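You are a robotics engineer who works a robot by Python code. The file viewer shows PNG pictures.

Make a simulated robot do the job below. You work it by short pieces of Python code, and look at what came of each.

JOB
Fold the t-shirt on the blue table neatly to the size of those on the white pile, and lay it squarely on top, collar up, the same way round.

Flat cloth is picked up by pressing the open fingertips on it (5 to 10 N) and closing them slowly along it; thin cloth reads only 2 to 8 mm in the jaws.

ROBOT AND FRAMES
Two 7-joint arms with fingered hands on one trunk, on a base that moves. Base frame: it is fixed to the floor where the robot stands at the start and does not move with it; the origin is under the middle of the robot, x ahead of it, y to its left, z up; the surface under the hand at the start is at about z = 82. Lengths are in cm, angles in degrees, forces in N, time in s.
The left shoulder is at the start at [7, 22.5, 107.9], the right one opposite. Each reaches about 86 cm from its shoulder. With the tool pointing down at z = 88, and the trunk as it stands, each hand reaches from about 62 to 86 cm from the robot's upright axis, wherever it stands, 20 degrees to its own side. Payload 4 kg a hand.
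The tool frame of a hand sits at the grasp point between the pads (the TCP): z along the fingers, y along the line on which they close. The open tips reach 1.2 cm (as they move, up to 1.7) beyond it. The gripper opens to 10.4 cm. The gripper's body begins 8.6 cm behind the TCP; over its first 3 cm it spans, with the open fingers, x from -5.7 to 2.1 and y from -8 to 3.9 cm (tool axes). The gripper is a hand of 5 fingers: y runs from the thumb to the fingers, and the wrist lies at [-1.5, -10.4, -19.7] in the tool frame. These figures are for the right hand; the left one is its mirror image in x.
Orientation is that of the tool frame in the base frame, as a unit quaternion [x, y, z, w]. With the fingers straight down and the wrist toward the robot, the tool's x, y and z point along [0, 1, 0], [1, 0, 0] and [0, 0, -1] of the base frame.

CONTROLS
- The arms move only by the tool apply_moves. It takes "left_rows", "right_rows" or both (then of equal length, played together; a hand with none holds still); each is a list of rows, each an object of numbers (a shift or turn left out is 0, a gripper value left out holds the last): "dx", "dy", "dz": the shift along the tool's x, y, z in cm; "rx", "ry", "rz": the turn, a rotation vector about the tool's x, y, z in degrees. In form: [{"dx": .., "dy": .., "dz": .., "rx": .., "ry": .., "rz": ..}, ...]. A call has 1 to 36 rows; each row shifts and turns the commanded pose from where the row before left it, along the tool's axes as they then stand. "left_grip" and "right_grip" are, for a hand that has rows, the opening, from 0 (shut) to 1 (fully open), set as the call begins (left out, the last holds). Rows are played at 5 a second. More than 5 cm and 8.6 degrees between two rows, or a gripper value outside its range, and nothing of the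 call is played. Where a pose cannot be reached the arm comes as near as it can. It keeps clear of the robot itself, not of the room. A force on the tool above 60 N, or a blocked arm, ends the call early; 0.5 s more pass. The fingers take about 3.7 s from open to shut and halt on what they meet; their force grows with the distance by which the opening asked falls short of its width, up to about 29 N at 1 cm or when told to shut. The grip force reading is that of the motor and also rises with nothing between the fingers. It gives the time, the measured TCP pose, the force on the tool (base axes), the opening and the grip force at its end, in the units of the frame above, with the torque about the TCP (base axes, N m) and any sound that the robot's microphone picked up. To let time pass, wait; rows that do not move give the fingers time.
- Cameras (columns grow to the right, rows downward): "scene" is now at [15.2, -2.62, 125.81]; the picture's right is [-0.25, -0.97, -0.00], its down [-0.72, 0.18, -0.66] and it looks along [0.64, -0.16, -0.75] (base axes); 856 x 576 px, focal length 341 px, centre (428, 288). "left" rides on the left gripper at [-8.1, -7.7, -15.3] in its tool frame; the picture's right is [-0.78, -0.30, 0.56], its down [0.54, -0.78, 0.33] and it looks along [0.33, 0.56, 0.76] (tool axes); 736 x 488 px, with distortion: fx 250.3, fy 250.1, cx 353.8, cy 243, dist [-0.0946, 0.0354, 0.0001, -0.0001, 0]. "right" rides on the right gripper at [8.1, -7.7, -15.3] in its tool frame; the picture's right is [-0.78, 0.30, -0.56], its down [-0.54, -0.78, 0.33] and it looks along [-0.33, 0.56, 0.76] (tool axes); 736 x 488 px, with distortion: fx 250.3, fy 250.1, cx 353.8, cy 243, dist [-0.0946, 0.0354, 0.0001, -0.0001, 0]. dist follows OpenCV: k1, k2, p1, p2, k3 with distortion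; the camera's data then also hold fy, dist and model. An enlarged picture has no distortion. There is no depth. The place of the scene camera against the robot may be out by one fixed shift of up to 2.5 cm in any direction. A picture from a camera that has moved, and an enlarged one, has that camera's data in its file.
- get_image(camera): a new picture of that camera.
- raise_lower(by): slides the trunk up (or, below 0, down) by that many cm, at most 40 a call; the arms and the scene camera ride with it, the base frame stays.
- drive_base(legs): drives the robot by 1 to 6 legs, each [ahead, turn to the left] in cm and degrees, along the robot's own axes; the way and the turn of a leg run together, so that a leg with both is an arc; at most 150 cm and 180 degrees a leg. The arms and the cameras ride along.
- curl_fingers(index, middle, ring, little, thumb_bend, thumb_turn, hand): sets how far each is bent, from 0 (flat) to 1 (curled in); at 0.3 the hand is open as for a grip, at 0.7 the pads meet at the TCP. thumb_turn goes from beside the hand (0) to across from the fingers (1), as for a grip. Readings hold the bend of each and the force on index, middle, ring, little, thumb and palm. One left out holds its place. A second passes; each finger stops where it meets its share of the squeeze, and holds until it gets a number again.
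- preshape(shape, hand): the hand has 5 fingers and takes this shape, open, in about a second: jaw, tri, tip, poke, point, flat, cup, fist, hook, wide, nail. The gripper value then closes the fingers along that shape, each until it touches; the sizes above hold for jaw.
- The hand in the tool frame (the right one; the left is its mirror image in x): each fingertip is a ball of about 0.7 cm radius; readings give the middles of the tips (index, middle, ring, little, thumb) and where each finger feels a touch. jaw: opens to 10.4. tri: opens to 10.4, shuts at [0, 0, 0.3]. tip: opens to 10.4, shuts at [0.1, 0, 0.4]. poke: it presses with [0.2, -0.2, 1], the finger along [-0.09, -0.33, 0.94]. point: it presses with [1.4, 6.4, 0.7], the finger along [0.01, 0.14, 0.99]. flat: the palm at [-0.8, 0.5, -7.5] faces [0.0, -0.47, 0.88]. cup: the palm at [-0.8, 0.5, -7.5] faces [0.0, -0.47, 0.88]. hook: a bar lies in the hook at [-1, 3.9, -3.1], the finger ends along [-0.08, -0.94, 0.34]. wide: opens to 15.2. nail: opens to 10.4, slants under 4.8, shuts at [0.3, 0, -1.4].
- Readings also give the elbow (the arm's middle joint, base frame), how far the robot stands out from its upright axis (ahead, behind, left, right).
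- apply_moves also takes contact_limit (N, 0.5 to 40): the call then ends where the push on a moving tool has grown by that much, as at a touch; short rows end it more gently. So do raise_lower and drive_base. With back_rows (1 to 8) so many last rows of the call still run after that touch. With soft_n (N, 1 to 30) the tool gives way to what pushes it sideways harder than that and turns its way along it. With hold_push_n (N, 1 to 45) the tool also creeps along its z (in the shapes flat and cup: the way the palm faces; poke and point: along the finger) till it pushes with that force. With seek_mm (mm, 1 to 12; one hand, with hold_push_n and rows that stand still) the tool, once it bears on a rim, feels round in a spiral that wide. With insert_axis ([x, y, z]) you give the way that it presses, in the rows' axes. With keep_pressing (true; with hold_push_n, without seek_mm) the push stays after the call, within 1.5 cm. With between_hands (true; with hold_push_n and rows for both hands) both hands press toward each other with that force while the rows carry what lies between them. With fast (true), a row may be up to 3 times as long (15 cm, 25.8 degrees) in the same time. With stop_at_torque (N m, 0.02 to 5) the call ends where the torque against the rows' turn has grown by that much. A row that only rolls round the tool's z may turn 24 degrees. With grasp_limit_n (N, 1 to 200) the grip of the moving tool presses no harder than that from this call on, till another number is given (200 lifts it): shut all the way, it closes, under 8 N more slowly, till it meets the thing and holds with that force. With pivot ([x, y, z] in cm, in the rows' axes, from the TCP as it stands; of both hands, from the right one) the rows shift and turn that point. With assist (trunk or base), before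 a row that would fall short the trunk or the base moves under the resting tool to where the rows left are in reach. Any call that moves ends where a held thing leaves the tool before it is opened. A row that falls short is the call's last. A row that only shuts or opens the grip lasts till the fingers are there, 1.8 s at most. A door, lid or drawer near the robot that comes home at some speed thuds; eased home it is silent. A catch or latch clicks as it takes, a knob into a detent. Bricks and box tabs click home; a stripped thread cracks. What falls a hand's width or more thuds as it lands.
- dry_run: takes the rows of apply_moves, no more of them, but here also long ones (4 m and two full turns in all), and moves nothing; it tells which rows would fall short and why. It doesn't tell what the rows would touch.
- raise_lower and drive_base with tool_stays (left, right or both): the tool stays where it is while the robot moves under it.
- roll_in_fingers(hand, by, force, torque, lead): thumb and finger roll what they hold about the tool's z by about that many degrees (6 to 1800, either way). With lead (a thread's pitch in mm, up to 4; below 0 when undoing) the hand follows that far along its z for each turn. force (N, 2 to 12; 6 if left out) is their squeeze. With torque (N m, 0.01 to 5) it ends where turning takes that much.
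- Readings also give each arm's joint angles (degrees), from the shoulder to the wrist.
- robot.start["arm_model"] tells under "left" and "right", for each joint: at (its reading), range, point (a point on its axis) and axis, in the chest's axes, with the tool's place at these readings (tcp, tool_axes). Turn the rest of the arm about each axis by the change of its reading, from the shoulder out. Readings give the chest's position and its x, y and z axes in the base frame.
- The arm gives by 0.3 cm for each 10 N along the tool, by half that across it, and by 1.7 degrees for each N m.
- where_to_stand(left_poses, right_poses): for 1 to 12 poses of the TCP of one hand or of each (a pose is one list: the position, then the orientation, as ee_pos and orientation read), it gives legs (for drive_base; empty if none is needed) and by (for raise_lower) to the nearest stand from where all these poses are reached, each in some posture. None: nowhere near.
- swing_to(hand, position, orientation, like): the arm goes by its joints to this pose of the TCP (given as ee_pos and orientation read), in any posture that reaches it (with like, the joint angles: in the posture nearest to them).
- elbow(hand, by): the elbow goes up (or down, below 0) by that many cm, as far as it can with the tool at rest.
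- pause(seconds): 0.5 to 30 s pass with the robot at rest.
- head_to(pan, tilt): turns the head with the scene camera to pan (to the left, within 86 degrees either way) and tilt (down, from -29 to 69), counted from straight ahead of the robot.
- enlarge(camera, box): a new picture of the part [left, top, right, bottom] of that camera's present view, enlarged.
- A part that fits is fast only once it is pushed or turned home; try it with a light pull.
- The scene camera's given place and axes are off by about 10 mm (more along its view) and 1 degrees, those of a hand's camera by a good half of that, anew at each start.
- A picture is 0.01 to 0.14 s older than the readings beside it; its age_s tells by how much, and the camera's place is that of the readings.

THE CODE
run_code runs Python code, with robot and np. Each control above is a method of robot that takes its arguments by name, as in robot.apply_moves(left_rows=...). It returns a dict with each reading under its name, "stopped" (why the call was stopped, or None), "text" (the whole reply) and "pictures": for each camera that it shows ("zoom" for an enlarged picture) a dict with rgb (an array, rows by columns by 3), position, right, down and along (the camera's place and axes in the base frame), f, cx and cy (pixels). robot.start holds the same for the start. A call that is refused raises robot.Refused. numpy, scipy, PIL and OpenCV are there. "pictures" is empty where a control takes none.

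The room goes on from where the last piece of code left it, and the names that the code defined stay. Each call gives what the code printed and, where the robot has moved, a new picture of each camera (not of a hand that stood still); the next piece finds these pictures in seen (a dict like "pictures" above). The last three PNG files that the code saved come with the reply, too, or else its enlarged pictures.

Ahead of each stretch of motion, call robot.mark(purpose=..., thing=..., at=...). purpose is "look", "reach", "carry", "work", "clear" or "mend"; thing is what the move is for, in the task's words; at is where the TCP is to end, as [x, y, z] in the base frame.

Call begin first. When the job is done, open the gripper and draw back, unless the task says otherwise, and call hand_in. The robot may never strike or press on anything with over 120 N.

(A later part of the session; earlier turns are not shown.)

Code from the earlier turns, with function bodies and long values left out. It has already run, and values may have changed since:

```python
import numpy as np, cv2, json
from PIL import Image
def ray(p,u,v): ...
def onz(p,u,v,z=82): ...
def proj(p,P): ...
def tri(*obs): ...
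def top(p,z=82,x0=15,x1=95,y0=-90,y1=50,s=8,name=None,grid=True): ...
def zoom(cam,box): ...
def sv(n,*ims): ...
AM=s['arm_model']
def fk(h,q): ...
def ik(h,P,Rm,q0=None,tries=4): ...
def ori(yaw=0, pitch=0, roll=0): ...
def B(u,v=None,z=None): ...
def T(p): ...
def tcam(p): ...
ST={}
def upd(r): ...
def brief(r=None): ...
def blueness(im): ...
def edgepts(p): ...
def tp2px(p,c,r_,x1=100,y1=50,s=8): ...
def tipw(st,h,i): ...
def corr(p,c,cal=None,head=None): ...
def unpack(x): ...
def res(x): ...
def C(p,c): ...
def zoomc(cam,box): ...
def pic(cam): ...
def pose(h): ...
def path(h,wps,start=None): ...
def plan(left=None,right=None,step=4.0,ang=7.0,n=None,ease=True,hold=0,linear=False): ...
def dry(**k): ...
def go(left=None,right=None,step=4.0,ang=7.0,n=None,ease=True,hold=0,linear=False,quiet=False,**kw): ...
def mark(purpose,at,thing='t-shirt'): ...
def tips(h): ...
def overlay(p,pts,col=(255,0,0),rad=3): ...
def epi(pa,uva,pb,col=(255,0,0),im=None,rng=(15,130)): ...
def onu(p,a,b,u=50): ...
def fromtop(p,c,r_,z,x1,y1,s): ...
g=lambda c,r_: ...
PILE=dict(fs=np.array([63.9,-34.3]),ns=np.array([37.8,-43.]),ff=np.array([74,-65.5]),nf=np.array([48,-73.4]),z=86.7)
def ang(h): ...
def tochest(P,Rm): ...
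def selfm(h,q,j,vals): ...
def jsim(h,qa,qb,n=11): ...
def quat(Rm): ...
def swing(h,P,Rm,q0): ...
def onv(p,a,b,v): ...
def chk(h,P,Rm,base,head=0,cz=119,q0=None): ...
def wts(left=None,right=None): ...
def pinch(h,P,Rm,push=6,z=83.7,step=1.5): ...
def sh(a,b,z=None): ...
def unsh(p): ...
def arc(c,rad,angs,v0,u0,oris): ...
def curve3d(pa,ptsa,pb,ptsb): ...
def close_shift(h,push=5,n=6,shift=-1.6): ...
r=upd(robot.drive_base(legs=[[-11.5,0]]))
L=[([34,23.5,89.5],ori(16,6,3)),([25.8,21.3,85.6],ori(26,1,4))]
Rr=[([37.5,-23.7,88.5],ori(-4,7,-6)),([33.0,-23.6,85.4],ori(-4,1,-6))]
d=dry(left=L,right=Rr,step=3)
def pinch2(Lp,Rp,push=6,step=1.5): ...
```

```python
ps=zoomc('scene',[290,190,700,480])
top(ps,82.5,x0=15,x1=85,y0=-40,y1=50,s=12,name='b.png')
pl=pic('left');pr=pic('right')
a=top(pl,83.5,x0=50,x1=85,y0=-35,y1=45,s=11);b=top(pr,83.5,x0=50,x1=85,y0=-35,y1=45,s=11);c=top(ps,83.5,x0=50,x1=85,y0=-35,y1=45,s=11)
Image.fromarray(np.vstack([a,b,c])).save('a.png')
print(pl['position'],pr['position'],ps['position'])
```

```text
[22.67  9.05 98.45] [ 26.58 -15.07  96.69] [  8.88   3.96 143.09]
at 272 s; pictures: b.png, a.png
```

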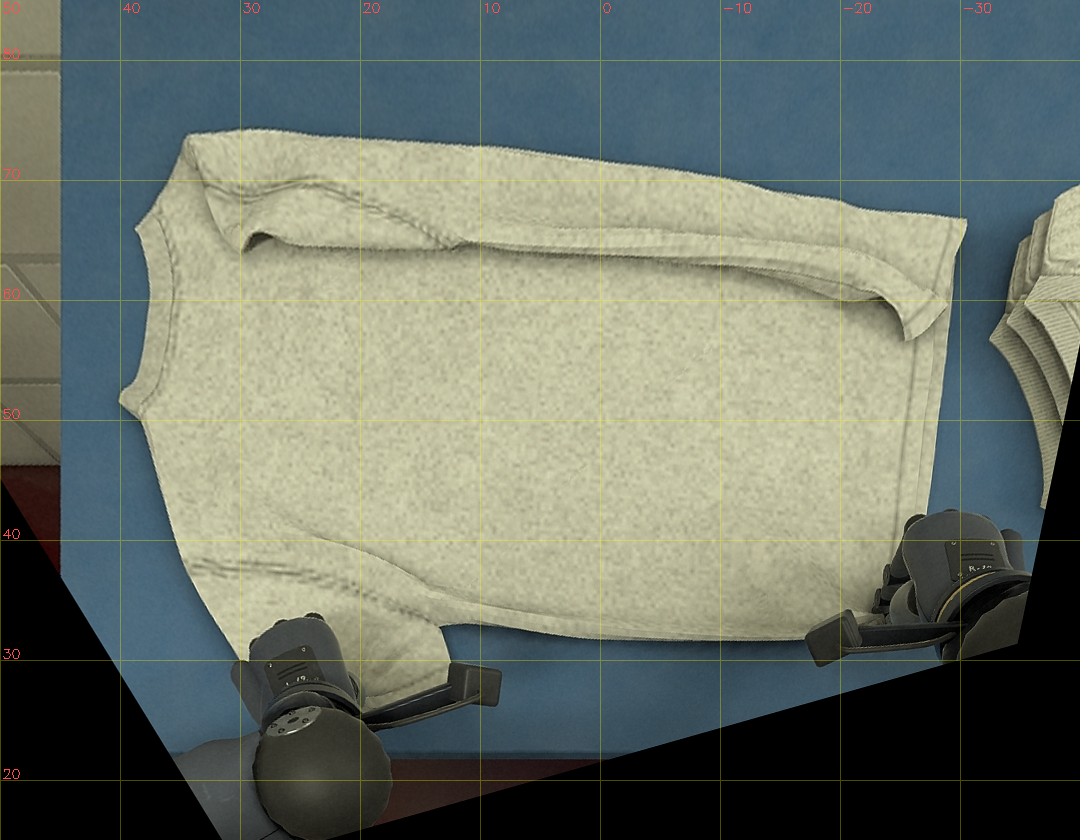

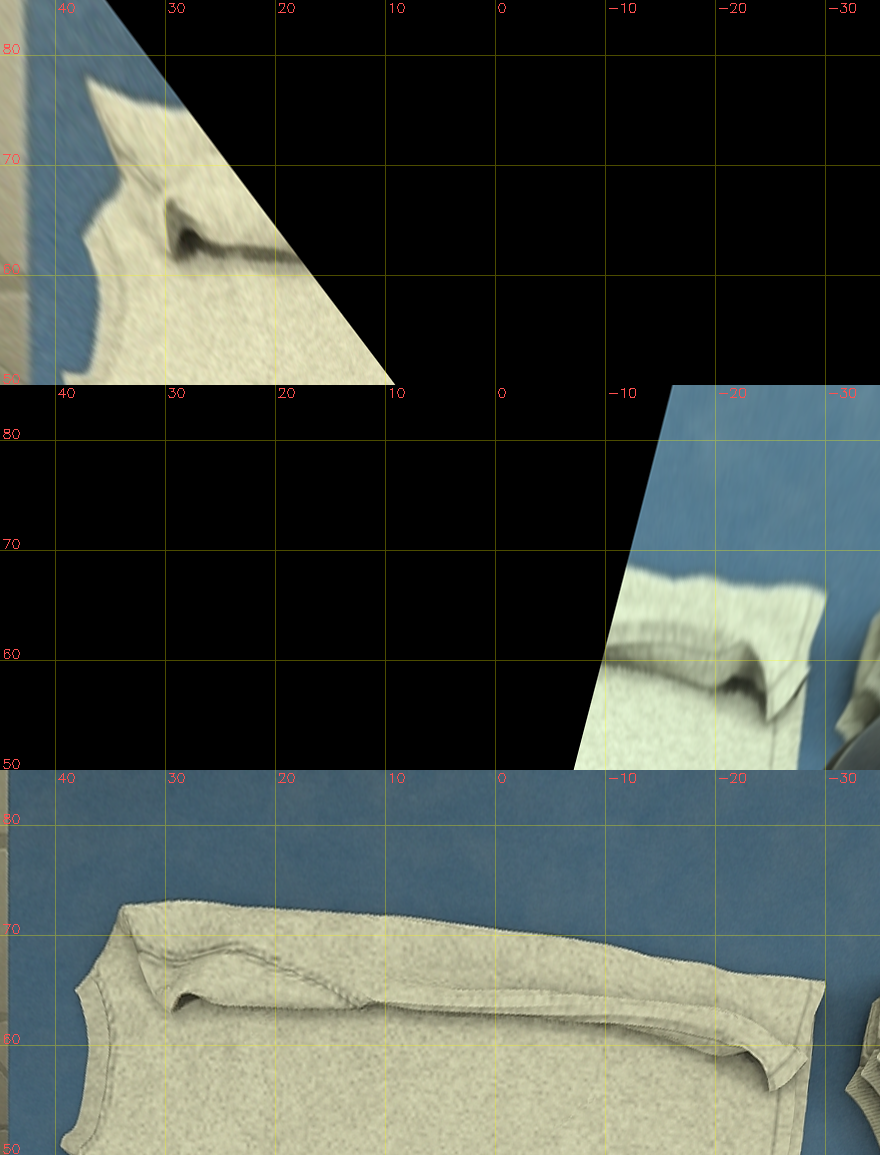

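```python
def farc(P0,line,angs,fr,oris,zc=83.5):
    # line: u=line[0]+line[1]*v ; fold away from me
    n=np.array([1,-line[1]]);n=n/np.linalg.norm(n)
    d=(line[0]+line[1]*P0[1]-P0[0])*n[0];c=np.array(P0[:2])+d*n
    return [(list(c-n*d*f*np.cos(np.radians(a)))+[zc+d*f*np.sin(np.radians(a))],o) for a,f,o in zip(angs,fr,oris)],c,d,n
line=(41.9,0.1);angs=[20,50,90,125,155];fr=[0.95,0.92,0.97,0.99,1.0]
L,cL,dL,n_=farc(pose('left')[0],line,angs,fr,[ori(22,3,3),ori(14,10,2),ori(0,10,0),ori(-12,3,0),ori(-20,-4,0)])
Rr,cR,dR,n_=farc(pose('right')[0],line,angs,[1,1,1,1,1],[ori(-4,p_,-5) for p_ in(2,3,-3,-12,-18)])
L.append((list(cL+n_*dL)+[85.6],ori(-24,-8,0)));Rr.append((list(cR+n_*dR)+[85.2],ori(-4,-20,-5)))
for w in Rr: w[0][1]-=0.3
for a,b in zip(L,Rr): print(np.round(a[0],1),np.round(b[0],1),round(np.linalg.norm(np.array(a[0])-b[0]),1))
print(np.linalg.norm(pose('left')[0]-pose('right')[0]))
d=dry(left=L,right=Rr,step=3)
if d['text'].startswith('every'):
    mark('work',L[-1][0])
    go(left=L,right=Rr,step=2.6,ang=5)
    print(ST['left_fingertips'],ST['right_fingertips'])
    top(zoomc('scene',[290,190,700,480]),82.8,x0=25,x1=85,y0=-40,y1=50,s=12,name='b.png')
```

```text
[27.7 21.1 89.4] [ 33.3 -24.   85.8] 45.6
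[33.2 20.5 96.3] [ 35.3 -24.2  88.5] 45.4
[ 43.8  19.5 101.1] [ 39.5 -24.6  90.1] 45.6
[54.1 18.4 98.2] [ 43.2 -25.   88.9] 45.7
[60.2 17.8 91.2] [ 45.4 -25.2  86.3] 45.8
[61.9 17.7 85.6] [ 46.  -25.3  85.2] 45.8
45.490416573164076
20 rows: left hand would fall short: row 4, 5 (row 4: joint 4 at its end (1 is at the shoulder); short by 2.9 cm and 3.0 degrees; another posture of the arm reaches the last pose; with assist the robot looks for a place from which the rows are in reach)
left fingertips at the last pose, as now bent (base frame): [[63.9, -8.8, 84.5], [64.9, -7.0, 84.8], [65.9, -5.9, 85.1], [67.2, -5.2, 86.3], [63.6, -7.5, 84.9]]
right fingertips at the last pose, as now bent (base frame): [[33.1, -40.6, 84.3], [32.5, -42.0, 84.3], [31.5, -43.6, 85.2], [31.4, -45.2, 86.4], [31.7, -40.6, 84.9]]
at 272 s; pictures: scene
```

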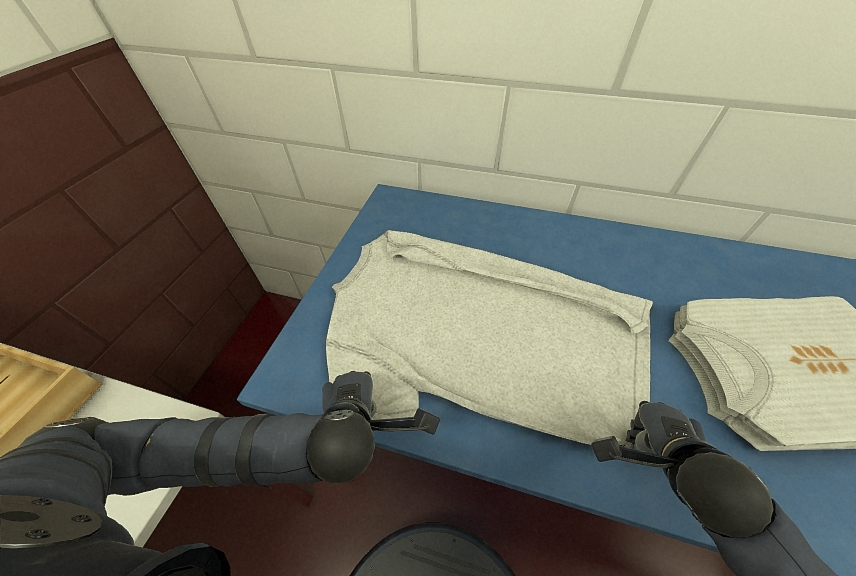

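```python
best=None
for ps_ in[(-6,-8,-5,-3,-5),(-3,-3,0,0,-4),(-10,-14,-8,-4,-6)]:
  for ro in(0,-8,8):
    L,cL,dL,n_=farc(pose('left')[0],line,angs,[0.92,0.9,0.96,0.99,1.0],[ori(y_,p_,r_) for y_,p_,r_ in zip((22,14,0,-12,-20),ps_,(4+ro/2,2+ro,ro,ro/2,0))])
    L.append((list(cL+n_*dL)+[85.6],ori(-24,-8,0)))
    d=robot.dry_run(**plan(left=L,right=Rr,step=3));print(ps_,ro,d['text'].split('\n')[0][:150])
```

```text
(-6, -8, -5, -3, -5) 0 every row is in reach
(-6, -8, -5, -3, -5) -8 every row is in reach
(-6, -8, -5, -3, -5) 8 every row is in reach
(-3, -3, 0, 0, -4) 0 every row is in reach
(-3, -3, 0, 0, -4) -8 every row is in reach
(-3, -3, 0, 0, -4) 8 every row is in reach
(-10, -14, -8, -4, -6) 0 every row is in reach
(-10, -14, -8, -4, -6) -8 every row is in reach
(-10, -14, -8, -4, -6) 8 every row is in reach
at 272 s; pictures: scene
```

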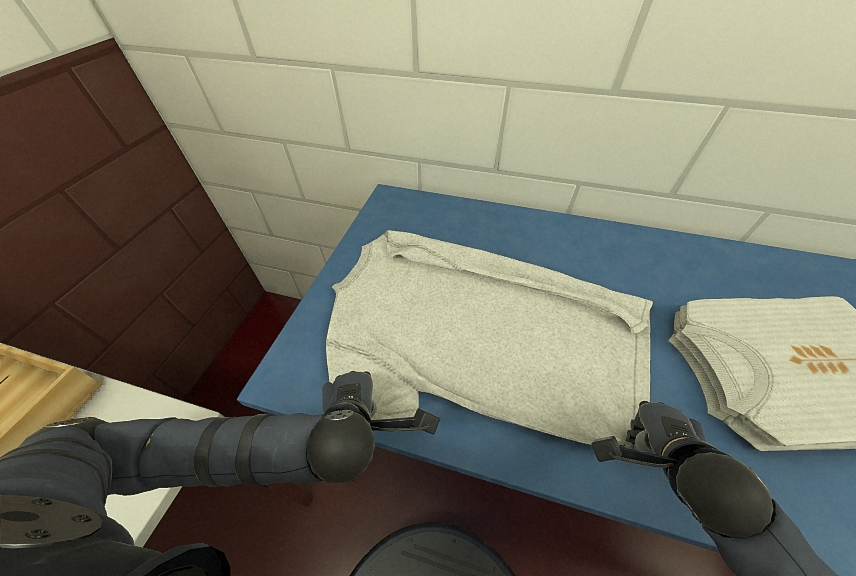

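```python
L,cL,dL,n_=farc(pose('left')[0],line,angs,[0.92,0.9,0.96,0.99,1.0],[ori(y_,p_,r_) for y_,p_,r_ in zip((22,14,0,-12,-20),(-4,-5,-2,-2,-5),(4,2,0,0,0))])
L.append((list(cL+n_*dL)+[85.6],ori(-24,-8,0)))
d=dry(left=L,right=Rr,step=2.6,ang=5)
if d['text'].startswith('every'):
    mark('work',L[-1][0])
    go(left=L,right=Rr,step=2.6,ang=5)
    print(ST['left_fingertips'],ST['right_fingertips'])
    top(zoomc('scene',[290,190,700,480]),82.8,x0=25,x1=85,y0=-40,y1=50,s=12,name='b.png')
```

```text
23 rows: every row is in reach
left fingertips at the last pose, as now bent (base frame): [[63.9, -8.8, 84.5], [64.9, -7.0, 84.8], [65.9, -5.9, 85.1], [67.2, -5.2, 86.3], [63.6, -7.5, 84.9]]
right fingertips at the last pose, as now bent (base frame): [[33.1, -40.6, 84.3], [32.6, -42.0, 84.3], [31.5, -43.5, 85.2], [31.4, -45.1, 86.4], [31.7, -40.5, 84.9]]
t 276.9 stopped None base [-6.93, 2.88, -22.4] chest [-6.28, 2.64, 123.48]
left [61.96 17.57 85.08] F [ 0.69  0.94 -0.8 ] w 0.0 gf 28.9 ff [0.0, 0.1, 0.0, 0.0, 0.1, 0.1] q [55.6, 20.7, -50.2, 56.5, 49.7, -62.5, -0.8]
right [ 46.15 -25.24  84.98] F [0.82 2.95 3.9 ] w 0.0 gf 29.0 ff [0.0, 0.0, 0.1, 0.1, 0.1, 0.1] q [28.7, 28.4, -25.9, 95.8, 25.8, -96.2, 26.2]
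[[-0.71, 0.92, 0.68], [1.29, 0.07, 0.35], [2.79, 0.03, -0.01], [4.22, 0.18, -1.14], [-0.13, -0.29, 0.2]] [[0.73, 0.38, 0.55], [-0.73, 0.53, 0.67], [-2.75, 0.0, 0.04], [-4.34, 0.22, -1.22], [0.04, -0.99, 0.49]]
at 277 s; pictures: scene, right, left, b.png
```

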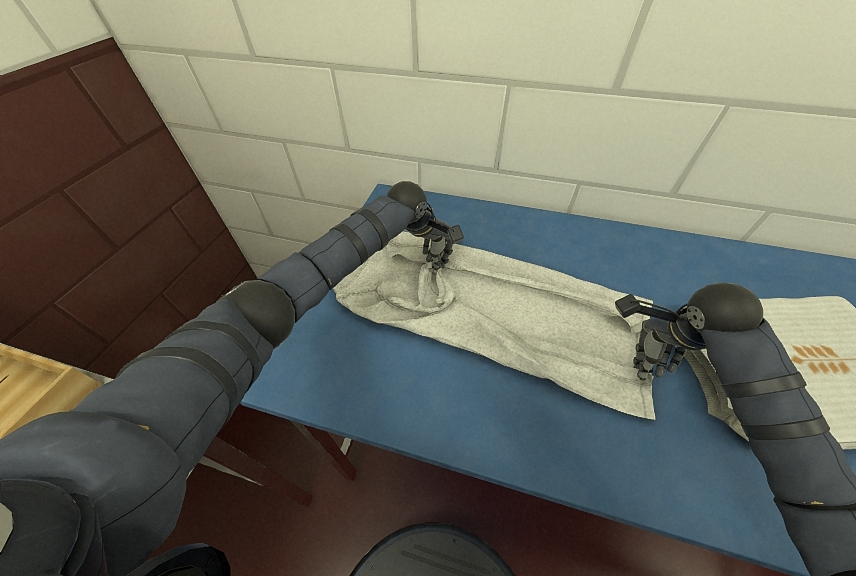

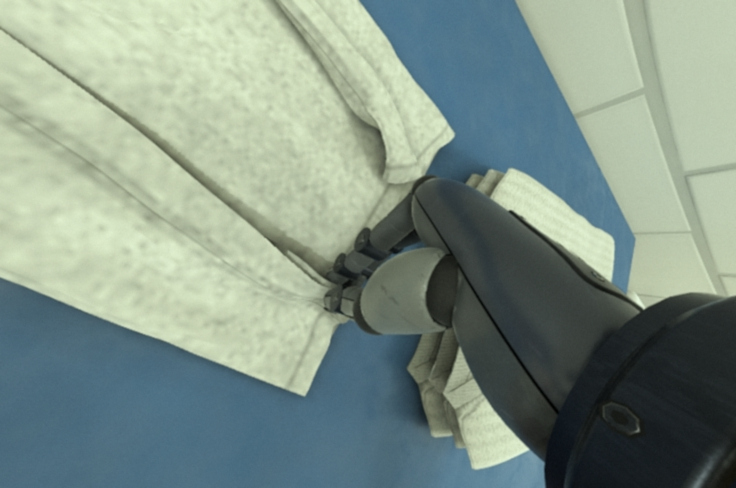

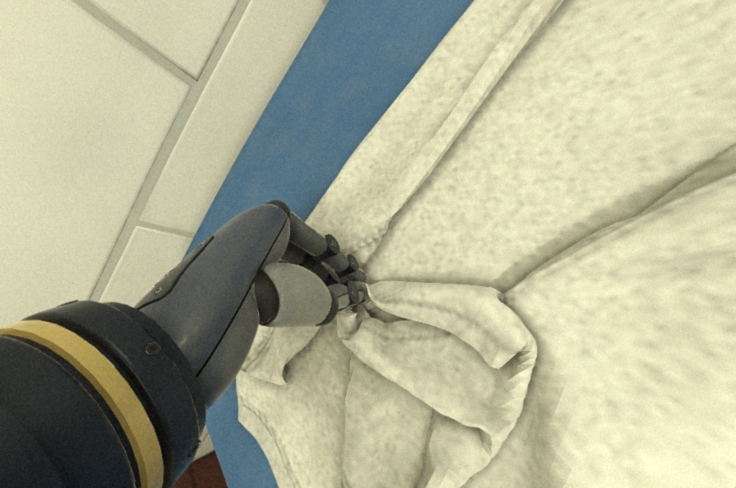

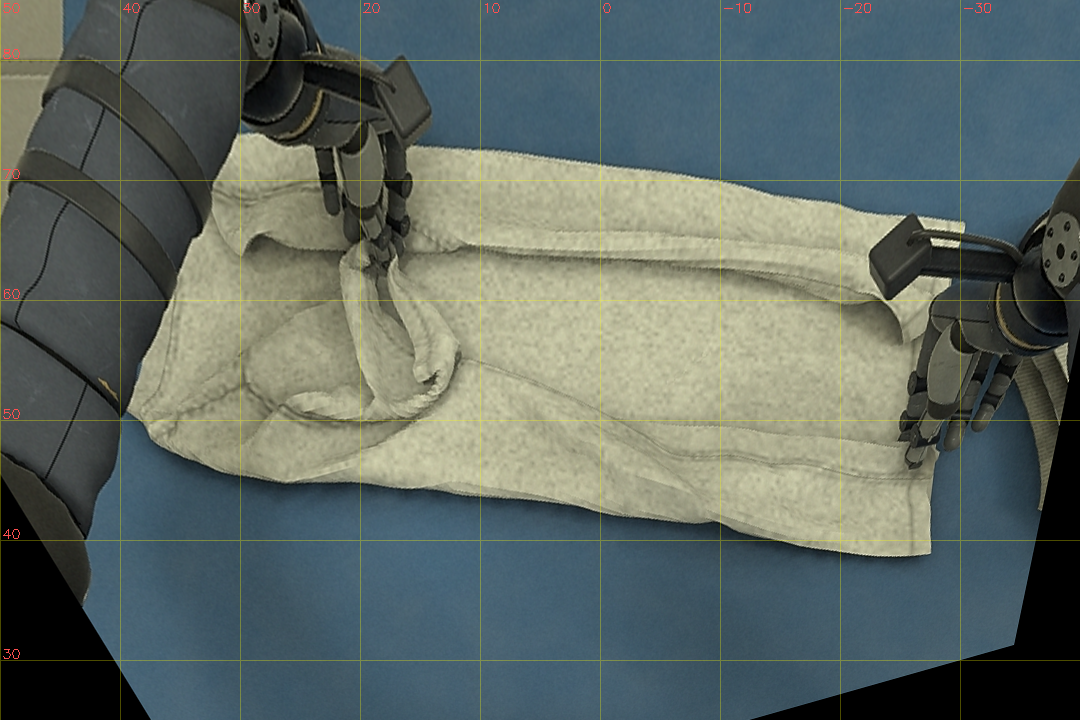

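```python
ps=zoomc('scene',[325,225,505,345]);pl=zoomc('left',[220,230,620,488])
sv('a.png',ps['rgb'],pl['rgb'])
pl=pic('left')
a=top(pl,84,x0=38,x1=78,y0=0,y1=45,s=18);c=top(ps,84,x0=38,x1=78,y0=0,y1=45,s=18)
sv('b.png',a,c);print(pl['position'])
```

```text
[ 53.45  11.83 101.8 ]
at 277 s; pictures: a.png, b.png
```

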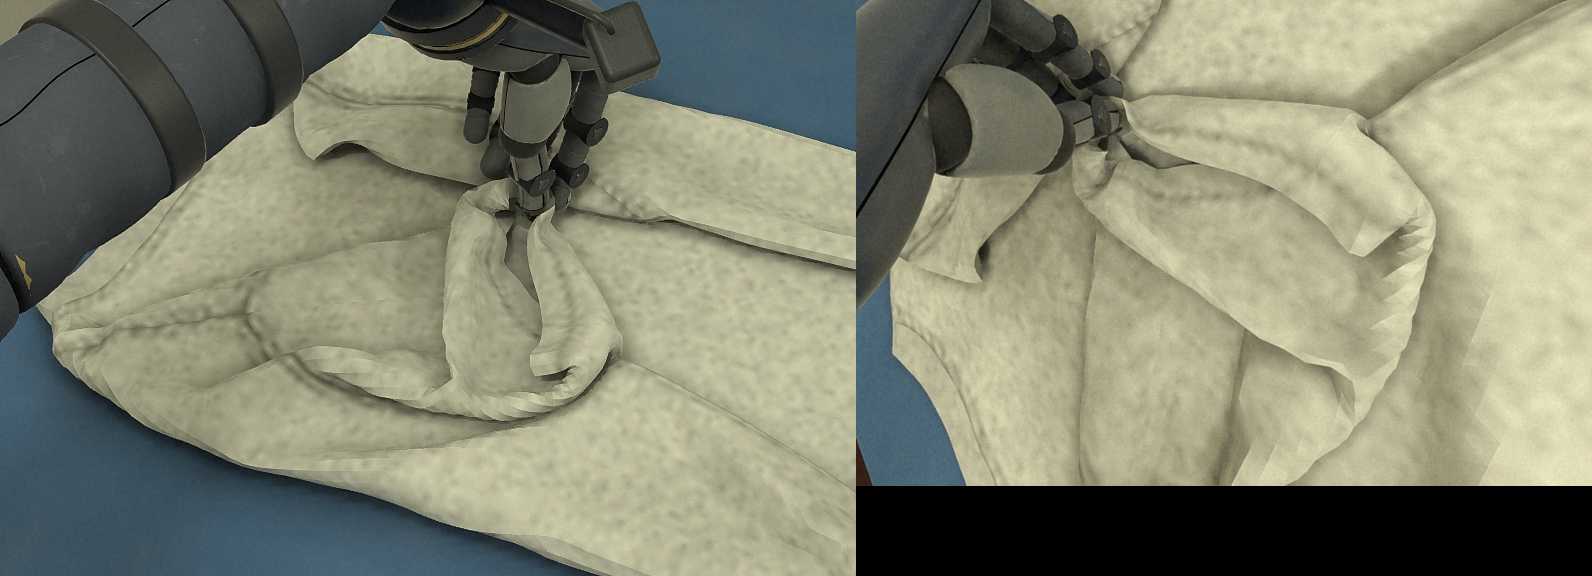

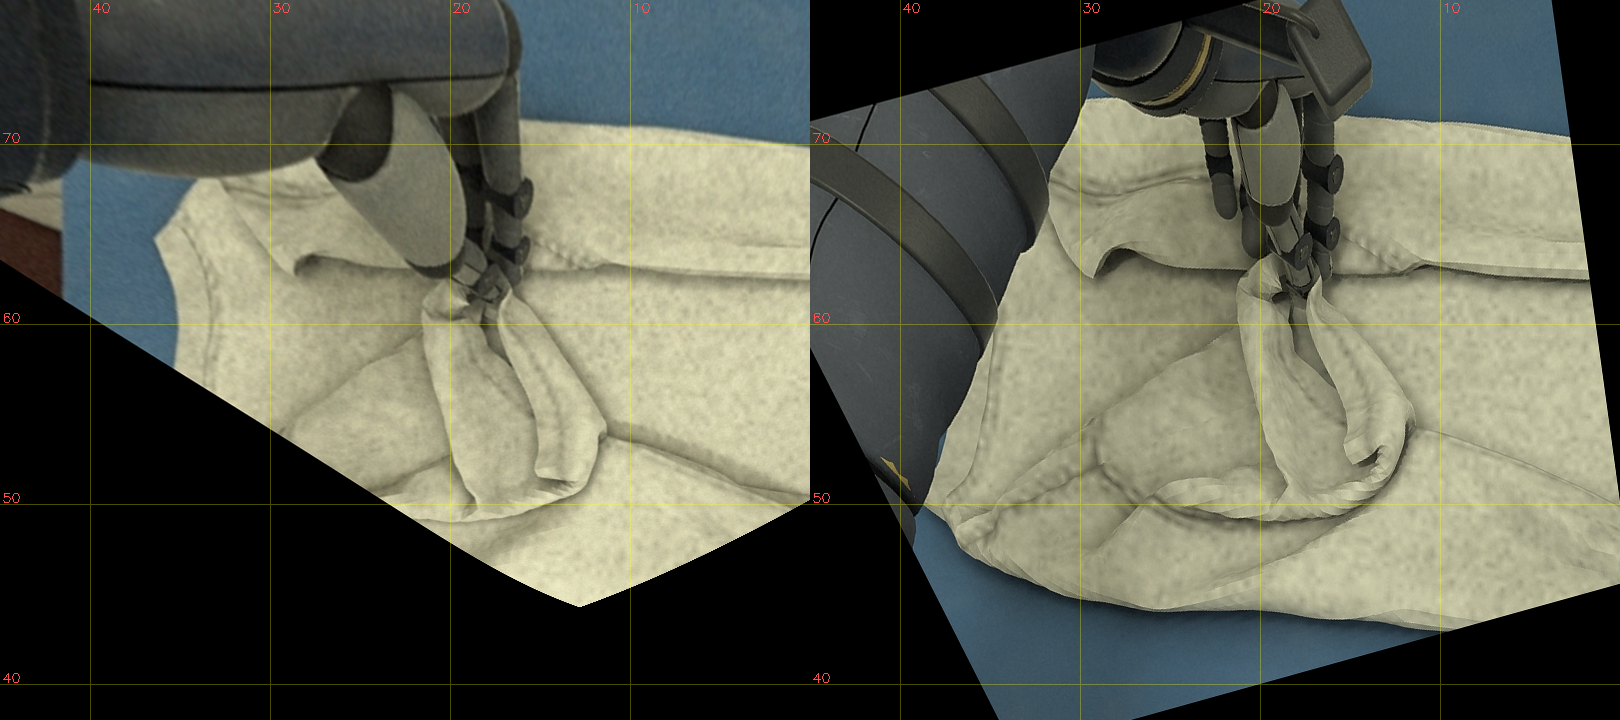

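```python
mark('clear',[62,18,93])
r=upd(robot.apply_moves(left_rows=[{'dx':0}]*2+[{'dy':0.4,'dz':-0.4}]*2,right_rows=[{'dx':0}]*2+[{'dy':0.4,'dz':-0.4}]*2,left_grip=0.3,right_grip=0.3));brief(r)
L=[([63.2,17.4,88.5],ori(-22,-6,0)),([62,19,94],ori(-12,0,0))]
Rr=[([47.4,-25.4,88],ori(-4,-16,-5)),([48,-26,94],ori(-4,-4,-4))]
go(left=L,right=Rr,step=2.5,left_grip=0.38,right_grip=0.38)
ps=zoomc('scene',[290,190,700,480])
top(ps,83.3,x0=25,x1=85,y0=-40,y1=50,s=12,name='b.png')
ps=zoomc('scene',[325,225,505,345]);pl=zoomc('left',[220,180,620,488])
sv('a.png',ps['rgb'],pl['rgb'])
```

```text
t 278.9 stopped None base [-6.93, 2.88, -22.4] chest [-6.29, 2.66, 123.48]
left [62.72 17.16 85.79] F [0.1 0.8 0.4] w 3.27 gf 0.1 ff [0.0, 0.0, 0.1, 0.0, 0.0, 0.0] q [57.1, 19.3, -50.1, 54.1, 49.9, -62.8, -1.5]
right [ 47.12 -25.19  85.47] F [0.15 2.23 1.8 ] w 3.34 gf 0.1 ff [0.0, 0.0, 0.0, 0.1, 0.1, 0.0] q [30.5, 27.7, -26.1, 93.9, 25.9, -96.3, 25.5]
t 280.8 stopped None base [-6.93, 2.88, -22.4] chest [-6.28, 2.67, 123.56]
left [62.09 19.09 93.99] F [ 1.54 -1.09 -0.3 ] w 3.95 gf 0.0 ff [0.0, 0.0, 0.1, 0.0, 0.1, 0.0] q [55.7, 28.6, -47.5, 75.4, 42.5, -67.8, 19.8]
right [ 47.95 -26.11  93.99] F [ 1.17  3.42 -0.8 ] w 3.99 gf 0.1 ff [0.1, 0.1, 0.0, 0.0, 0.0, 0.1] q [28.6, 32.5, -21.0, 110.2, 23.7, -95.4, 28.8]
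at 281 s; pictures: scene, right, left, b.png, a.png
```

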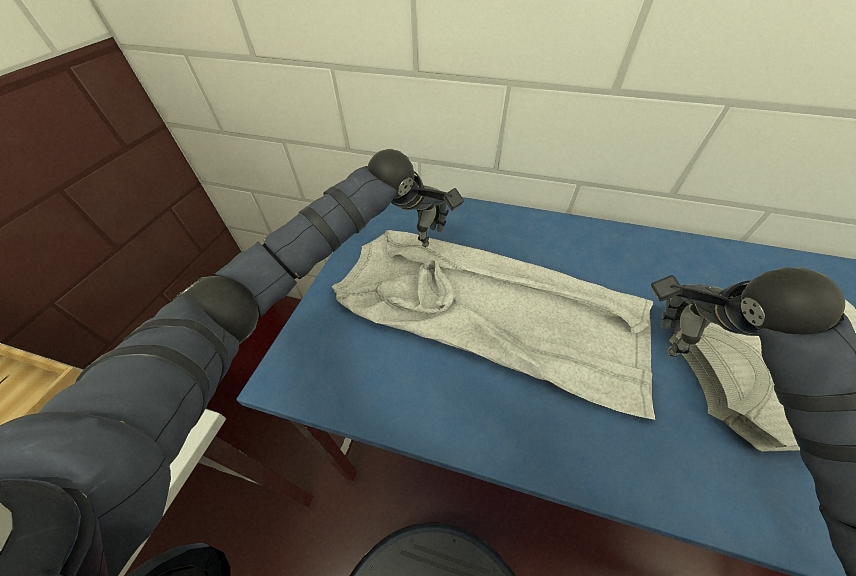

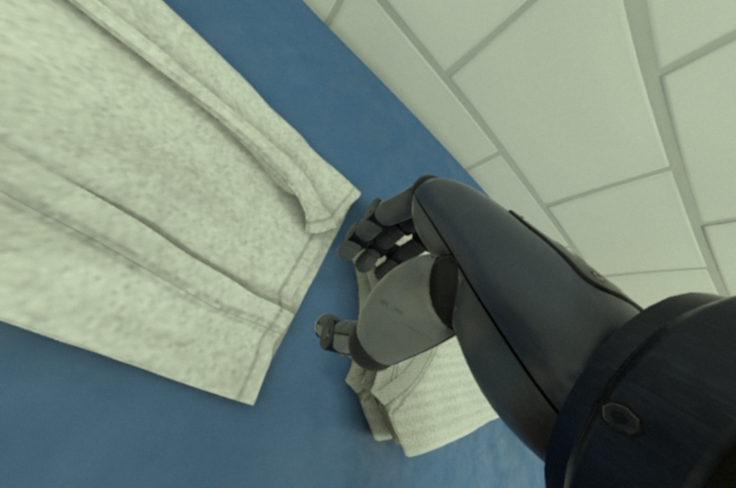

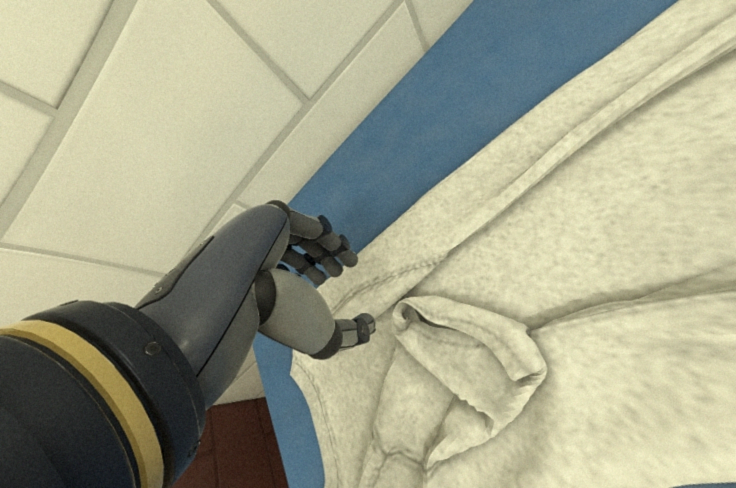

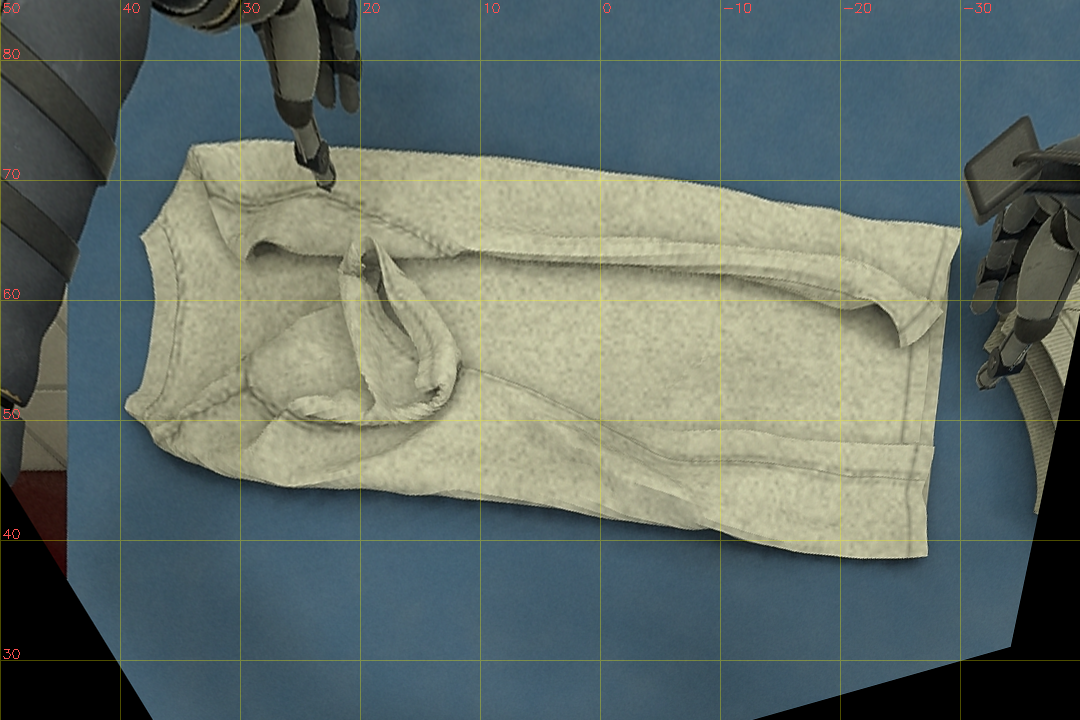

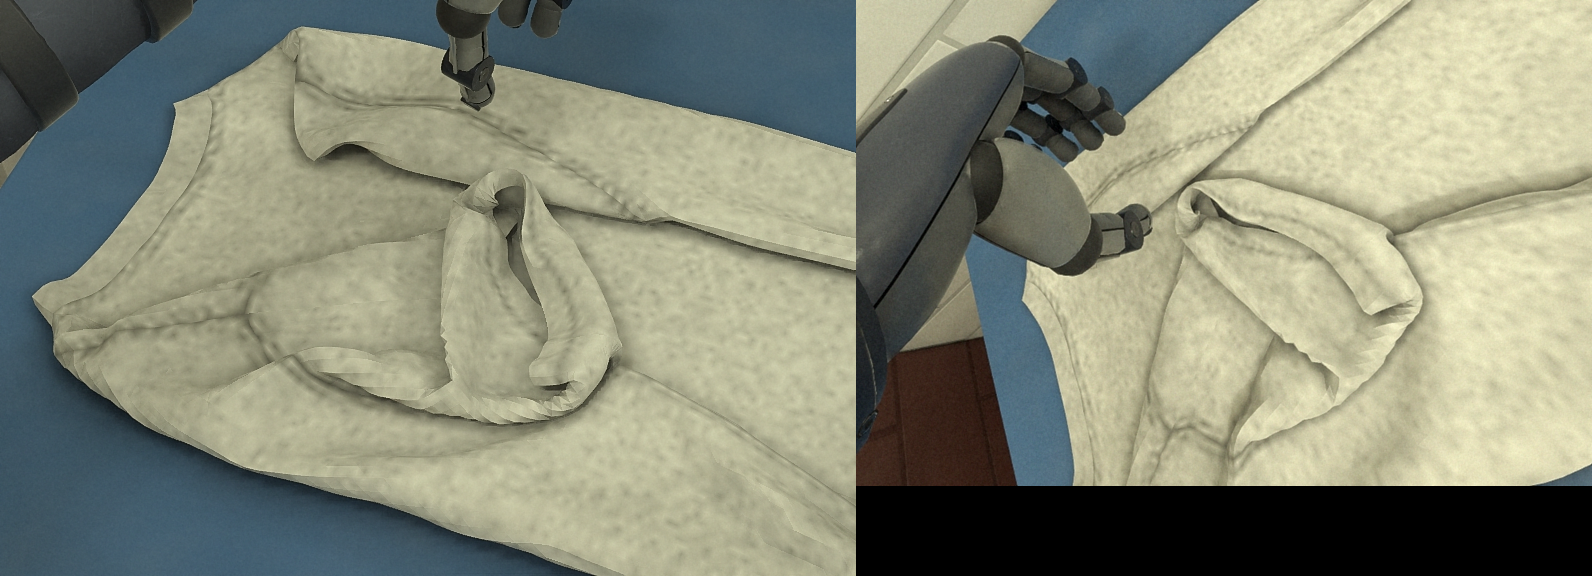

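```python
from scipy.ndimage import gaussian_filter,uniform_filter
def hmap(pa,pb,x0,x1,y0,y1,zs,s=10,win=13):
    sc=[]
    for z in zs:
        g=[]
        for p in(pa,pb):
            a=top(p,z,x0=x0,x1=x1,y0=y0,y1=y1,s=s,grid=False).astype(float).mean(2);a=gaussian_filter(a,1.0);a=a-gaussian_filter(a,7);g.append(a)
        n=gaussian_filter(g[0]*g[1],win/2)/np.sqrt(gaussian_filter(g[0]**2,win/2)*gaussian_filter(g[1]**2,win/2)+1e-6);sc.append(n)
    sc=np.array(sc);k=sc.argmax(0);return np.array(zs)[k],sc.max(0)
def showh(H,Cn,x0,x1,y0,y1,s,lo=82,hi=88,thr=.45):
    im=cv2.applyColorMap(np.uint8(np.clip((H-lo)/(hi-lo),0,1)*255),cv2.COLORMAP_JET)[:,:,::-1].copy();im[Cn<thr]=0
    for x in range(int(x0)+2,int(x1),3):
        for y in range(int(y0)+2,int(y1),4):
            r_,c_=int((x1-x)*s),int((y1-y)*s)
            if Cn[r_,c_]>thr: cv2.putText(im,'%.1f'%(H[r_,c_]-82.05),(c_-12,r_+4),0,0.42,(255,255,255),1)
    return im
pl=zoomc('left',[220,180,620,488]);ps=zoomc('scene',[325,215,505,345])
H,Cn=hmap(ps,pl,42,76,2,42,np.arange(82,88,.15),s=18,win=18)
sv('a.png',showh(H,Cn,42,76,2,42,18),top(pl,84.8,x0=42,x1=76,y0=2,y1=42,s=18));print(pl['position'])
```

```text
[ 52.68  12.39 109.8 ]
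at 281 s; pictures: a.png
```

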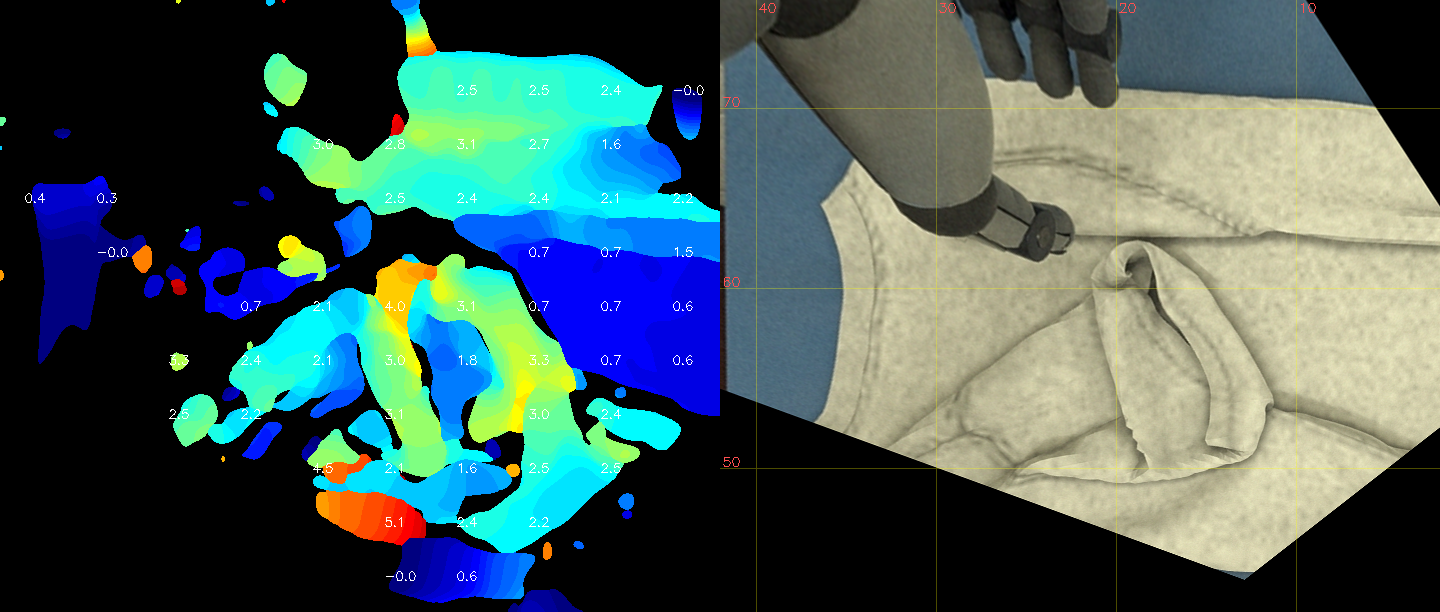

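```python
print(PILE, ST['stands out'], ST['chest position'], ST['trunk travel left (down, up)'])
for h in('left','right'): print(h,np.array(AM[h]['point']).round(1).tolist(),AM[h]['at'])
np.set_printoptions(precision=1,suppress=True)
qR=np.array(ST['right_joint angles']);qL=np.array(ST['left_joint angles'])
for base in[(5,0),(5,-8),(7,-12)]:
  for H1 in(35,45,55):
    for cz in(123.6,):
        eR,q1,e1=chk('right',[69.3,33.6,83.6],ori(98,3,-2),base,H1,cz,qR)
        eL,q2,e2=chk('left',[48.3,34.3,83.6],ori(65,3,4),base,H1,cz,qL)
        print(base,H1,cz,'R',round(eR,1),q1.round(0),e1.round(0),'L',round(eL,1),q2.round(0),e2.round(0))
```

```text
{'fs': array([ 63.9, -34.3]), 'ns': array([ 37.8, -43. ]), 'ff': array([ 74. , -65.5]), 'nf': array([ 48. , -73.4]), 'z': 86.7} [76.0, 27.0, 45.0, 47.0] [-6.28, 2.67, 123.56] [-73.1, 20.9]
left [[7.0, 15.5, 0.0], [7.0, 22.5, 0.0], [15.0, 23.0, 5.8], [33.5, 22.0, 19.7], [36.6, 13.2, 23.7], [39.8, -6.7, 30.0], [43.1, -6.7, 25.6]] [126.11, 2.49, -81.13, 75.17, 86.84, -98.27, 72.47]
right [[7.0, -15.5, 0.0], [7.0, -22.5, 0.0], [4.8, -31.6, 3.3], [1.4, -52.9, 11.7], [10.9, -51.3, 14.7], [30.3, -44.3, 19.0], [33.6, -44.3, 14.6]] [34.35, 113.57, -12.17, 116.36, 105.87, -66.9, 21.07]
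(5, 0) 35 123.6 R 0.0 [ 65.   1. -26.  14.  63. -58. -73.] [ 48.   3. 111.] L 0.0 [  42.    6.  -64.   84.   -1. -101.   84.] [ 15.  37. 100.]
(5, 0) 45 123.6 R 0.0 [ 51.  22. -35.  47.  71. -60. -55.] [ 52.  -1. 105.] L 0.0 [ 43.  -6. -66.  74.  -3. -96.  79.] [ 14.  34. 100.]
(5, 0) 55 123.6 R 0.0 [ 42.  39. -34.  61.  77. -57. -48.] [ 55.  -3. 105.] L 0.0 [ 48. -16. -75.  62.   2. -89.  80.] [ 13.  32. 103.]
(5, -8) 35 123.6 R 4.1 [ 71.  -4. -88.   7. 123. -46. -72.] [ 46.  -1. 113.] L 0.0 [ 39.  10. -52.  82.  -4. -94.  73.] [13. 30. 99.]
(5, -8) 45 123.6 R 0.8 [ 68.   5. -34.   7.  74. -53. -72.] [ 49.   2. 113.] L 0.0 [ 45.  -1. -59.  70.  -3. -88.  72.] [ 13.  28. 101.]
(5, -8) 55 123.6 R 0.0 [ 53.  24. -29.  39.  68. -58. -55.] [ 52.  -2. 106.] L 0.0 [ 55. -11. -77.  56.  11. -81.  78.] [ 13.  28. 106.]
(7, -12) 35 123.6 R 5.2 [ 70.  -8. -70.   7. 102. -44. -67.] [ 47.  -3. 113.] L 0.0 [ 39.  16. -51.  84.  -0. -91.  72.] [13. 29. 99.]
(7, -12) 45 123.6 R 1.9 [ 69.   1. -41.   7.  77. -49. -68.] [ 50.  -0. 113.] L 0.0 [ 44.   4. -57.  73.  -1. -86.  69.] [ 12.  26. 101.]
(7, -12) 55 123.6 R 0.0 [ 57.  17. -26.  30.  62. -57. -57.] [ 52.  -2. 108.] L 0.0 [ 51.  -7. -66.  60.   4. -80.  70.] [ 12.  24. 104.]
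at 281 s; pictures: none, as the robot has not moved
```

```python
AX=-71.7;ea=np.array([np.cos(np.radians(AX)),np.sin(np.radians(AX))]);eb=np.array([-ea[1],ea[0]])
P0=(np.array([56.2,-32.8])+np.array([42.7,-37.7]))/2
cen=np.mean([PILE[k] for k in('fs','ns','ff','nf')],0);P0=P0+eb*((cen-P0)@eb)
print('pile origin',P0,'corners',[np.round([(PILE[k]-P0)@ea,(PILE[k]-P0)@eb],1) for k in('fs','ns','ff','nf')])
def pl_(s,b,z): return np.r_[P0+s*ea+b*eb,z]
def seq(h,poses,base,head,cz,q0,show=False):
    q=np.array(q0,float);lo,hi=np.array(AM[h]['range']).T;worst=0;mm=999
    for P,Rm in poses:
        e,q,el=chk(h,P,Rm,base,head,cz,q);m=np.minimum(q-lo,hi-q).min();worst=max(worst,e);mm=min(mm,m)
        if show: print('   ',h[0],np.round(P,0),round(e,1),q.round(0),el.round(0))
    return round(worst,1),round(mm),q
def layposes(b,yaw):
    return [(pl_(s,b,z),ori(yaw,p_,0)) for s,z,p_ in[(4,153,55),(20,137,50),(35,121,45),(25,118,35),(14,108,30),(6,92,25)]]
for base in[(3,-14),(3,-22),(3,-30)]:
  for H2 in(-30,-45,-60):
    for cz in(128,136):
        a=seq('left',layposes(10.5,-86),base,H2,cz,[70,30,-50,70,40,-60,0]);b=seq('right',layposes(-10.5,-56),base,H2,cz,[70,10,-50,90,20,-80,50])
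        print(base,H2,cz,'L',a[:2],'R',b[:2])
```

```text
pile origin [ 49.7 -35.2] corners [array([ 3.6, 13.8]), array([  3.7, -13.7]), array([36.4, 13.6]), array([ 35.8, -13.6])]
(3, -14) -30 128 L (np.float64(3.4), 5) R (np.float64(2.6), 2)
(3, -14) -30 136 L (np.float64(3.9), 5) R (np.float64(1.6), 2)
(3, -14) -45 128 L (np.float64(0.0), 33) R (np.float64(3.3), 2)
(3, -14) -45 136 L (np.float64(0.0), 30) R (np.float64(2.9), 2)
(3, -14) -60 128 L (np.float64(0.0), 40) R (np.float64(0.0), 6)
(3, -14) -60 136 L (np.float64(0.0), 35) R (np.float64(0.0), 2)
(3, -22) -30 128 L (np.float64(0.0), 20) R (np.float64(7.4), 2)
(3, -22) -30 136 L (np.float64(0.0), 19) R (np.float64(6.3), 2)
(3, -22) -45 128 L (np.float64(0.0), 43) R (np.float64(7.7), 2)
(3, -22) -45 136 L (np.float64(0.0), 39) R (np.float64(0.0), 2)
(3, -22) -60 128 L (np.float64(0.0), 14) R (np.float64(0.0), 3)
(3, -22) -60 136 L (np.float64(0.0), 34) R (np.float64(0.0), 3)
(3, -30) -30 128 L (np.float64(0.0), 36) R (np.float64(12.2), 2)
(3, -30) -30 136 L (np.float64(0.0), 34) R (np.float64(11.2), 2)
(3, -30) -45 128 L (np.float64(0.0), 24) R (np.float64(0.0), 2)
(3, -30) -45 136 L (np.float64(0.0), 34) R (np.float64(0.1), 2)
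(3, -30) -60 128 L (np.float64(0.0), 25) R (np.float64(2.2), 2)
(3, -30) -60 136 L (np.float64(0.0), 2) R (np.float64(2.6), 2)
at 281 s; pictures: none, as the robot has not moved
```

```python
for base in[(4,0),(4,-5),(4,-10),(-4,-8),(-4,-16)]:
  for H2 in(-35,-45,-55):
    for cz in(130,):
        a=seq('left',layposes(10.5,-82),base,H2,cz,[70,30,-50,70,40,-60,0]);b=seq('right',layposes(-10.5,-52),base,H2,cz,[70,10,-50,90,20,-80,50])
        print(base,H2,cz,'L',float(a[0]),a[1],'R',float(b[0]),b[1])
seq('left',layposes(10.5,-82),(4,-8),-52,130,[70,30,-50,70,40,-60,0],True);seq('right',layposes(-10.5,-52),(4,-8),-52,130,[70,10,-50,90,20,-80,50],True)
```

```text
(4, 0) -35 130 L 9.7 5 R 0.0 2
(4, 0) -45 130 L 5.8 5 R 0.0 7
(4, 0) -55 130 L 2.2 5 R 0.0 14
(4, -5) -35 130 L 6.0 5 R 0.0 2
(4, -5) -45 130 L 2.3 5 R 0.0 2
(4, -5) -55 130 L 0.0 29 R 0.0 8
(4, -10) -35 130 L 2.6 5 R 0.7 2
(4, -10) -45 130 L 0.0 27 R 0.7 2
(4, -10) -55 130 L 0.0 41 R 0.0 2
(-4, -8) -35 130 L 9.0 5 R 0.0 3
(-4, -8) -45 130 L 5.4 5 R 0.0 9
(-4, -8) -55 130 L 2.1 5 R 0.0 11
(-4, -16) -35 130 L 4.3 5 R 0.6 2
(-4, -16) -45 130 L 0.9 5 R 0.0 2
(-4, -16) -55 130 L 0.0 37 R 0.0 6
    l [ 61. -36. 153.] 0.0 [ 81.  57. -23. 100.  80. -58.   8.] [ 59.   2. 129.]
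    l [ 66. -51. 137.] 0.0 [ 68.  41. -31.  86.  70. -44.  -4.] [ 58.  -6. 122.]
    l [ 71. -65. 121.] 0.0 [ 71.  14. -23.  39.  79. -36. -49.] [ 51. -20. 121.]
    l [ 68. -56. 118.] 0.0 [ 61.  35. -38.  72.  70. -41. -15.] [ 55.  -8. 118.]
    l [ 64. -45. 108.] 0.0 [ 43.  52. -41.  94.  68. -33.  -4.] [ 56.   4. 116.]
    l [ 62. -38.  92.] 0.0 [ 31.  59. -54.  93.  67. -12.  -5.] [ 54.   9. 115.]
    r [ 41. -42. 153.] 0.0 [ 102.   -8.  -50.  101.    3. -113.   52.] [ 15. -49. 138.]
    r [ 46. -57. 137.] 0.0 [ 81.   8. -59.  99.  -1. -89.  59.] [  8. -55. 126.]
    r [ 51. -72. 121.] 0.0 [ 71.  11. -63.  73.  -6. -58.  66.] [  6. -55. 120.]
    r [ 48. -62. 118.] 0.0 [ 63.   9. -57.  90.  -3. -78.  58.] [  6. -53. 116.]
    r [ 44. -52. 108.] 0.0 [ 47.   6. -62. 102. -15. -87.  62.] [  4. -48. 108.]
    r [ 42. -44.  92.] 0.0 [ 29.   4. -69.  95. -30. -80.  72.] [  0. -41. 101.]
at 281 s; pictures: none, as the robot has not moved
```

```python
np.set_printoptions(precision=2,suppress=True)
mark('reach',[62,19.5,94])
r=upd(robot.drive_base(legs=[[11.3,40]]));brief(r)
r=upd(robot.head_to(pan=-18,tilt=45))
print(T(np.r_[ST['robot x, y, heading'][:2],0]),ST['robot x, y, heading'][2]+22.8)
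L=[([45,45,93],ori(42,2,2)),([48.3,34.3,88],ori(58,3,4))]
Rr=[([66,27,92],ori(62,0,-3)),([69.3,33.6,88.5],ori(88,3,-3))]
d=dry(left=L,right=Rr,step=3)
```

```text
t 283.4 stopped None base [4.48, 2.11, 17.7] chest [4.91, 2.23, 123.55]
left [43.98 62.99 93.98] F [ 1.63  0.25 -0.7 ] w 3.95 gf 0.0 ff [0.0, 0.0, 0.0, 0.0, 0.0, 0.1] q [55.7, 28.5, -47.5, 75.6, 42.0, -68.0, 20.5]
right [62.34 19.45 93.96] F [1.55 0.44 1.7 ] w 3.99 gf 0.1 ff [0.0, 0.1, 0.1, 0.0, 0.1, 0.1] q [28.7, 32.4, -21.0, 110.2, 23.7, -95.4, 28.7]
[3.3  3.68 0.  ] 40.5
13 rows: every row is in reach
left fingertips at the last pose, as now bent (base frame): [[60.4, 14.0, 87.7], [59.4, 15.4, 87.9], [58.4, 16.7, 88.4], [57.8, 17.9, 89.8], [55.6, 11.3, 87.6]]
right fingertips at the last pose, as now bent (base frame): [[77.5, 6.8, 88.2], [79.0, 6.0, 88.4], [80.4, 5.4, 88.7], [81.9, 4.9, 90.0], [75.7, 1.6, 88.0]]
at 285 s; pictures: scene, right, left
```

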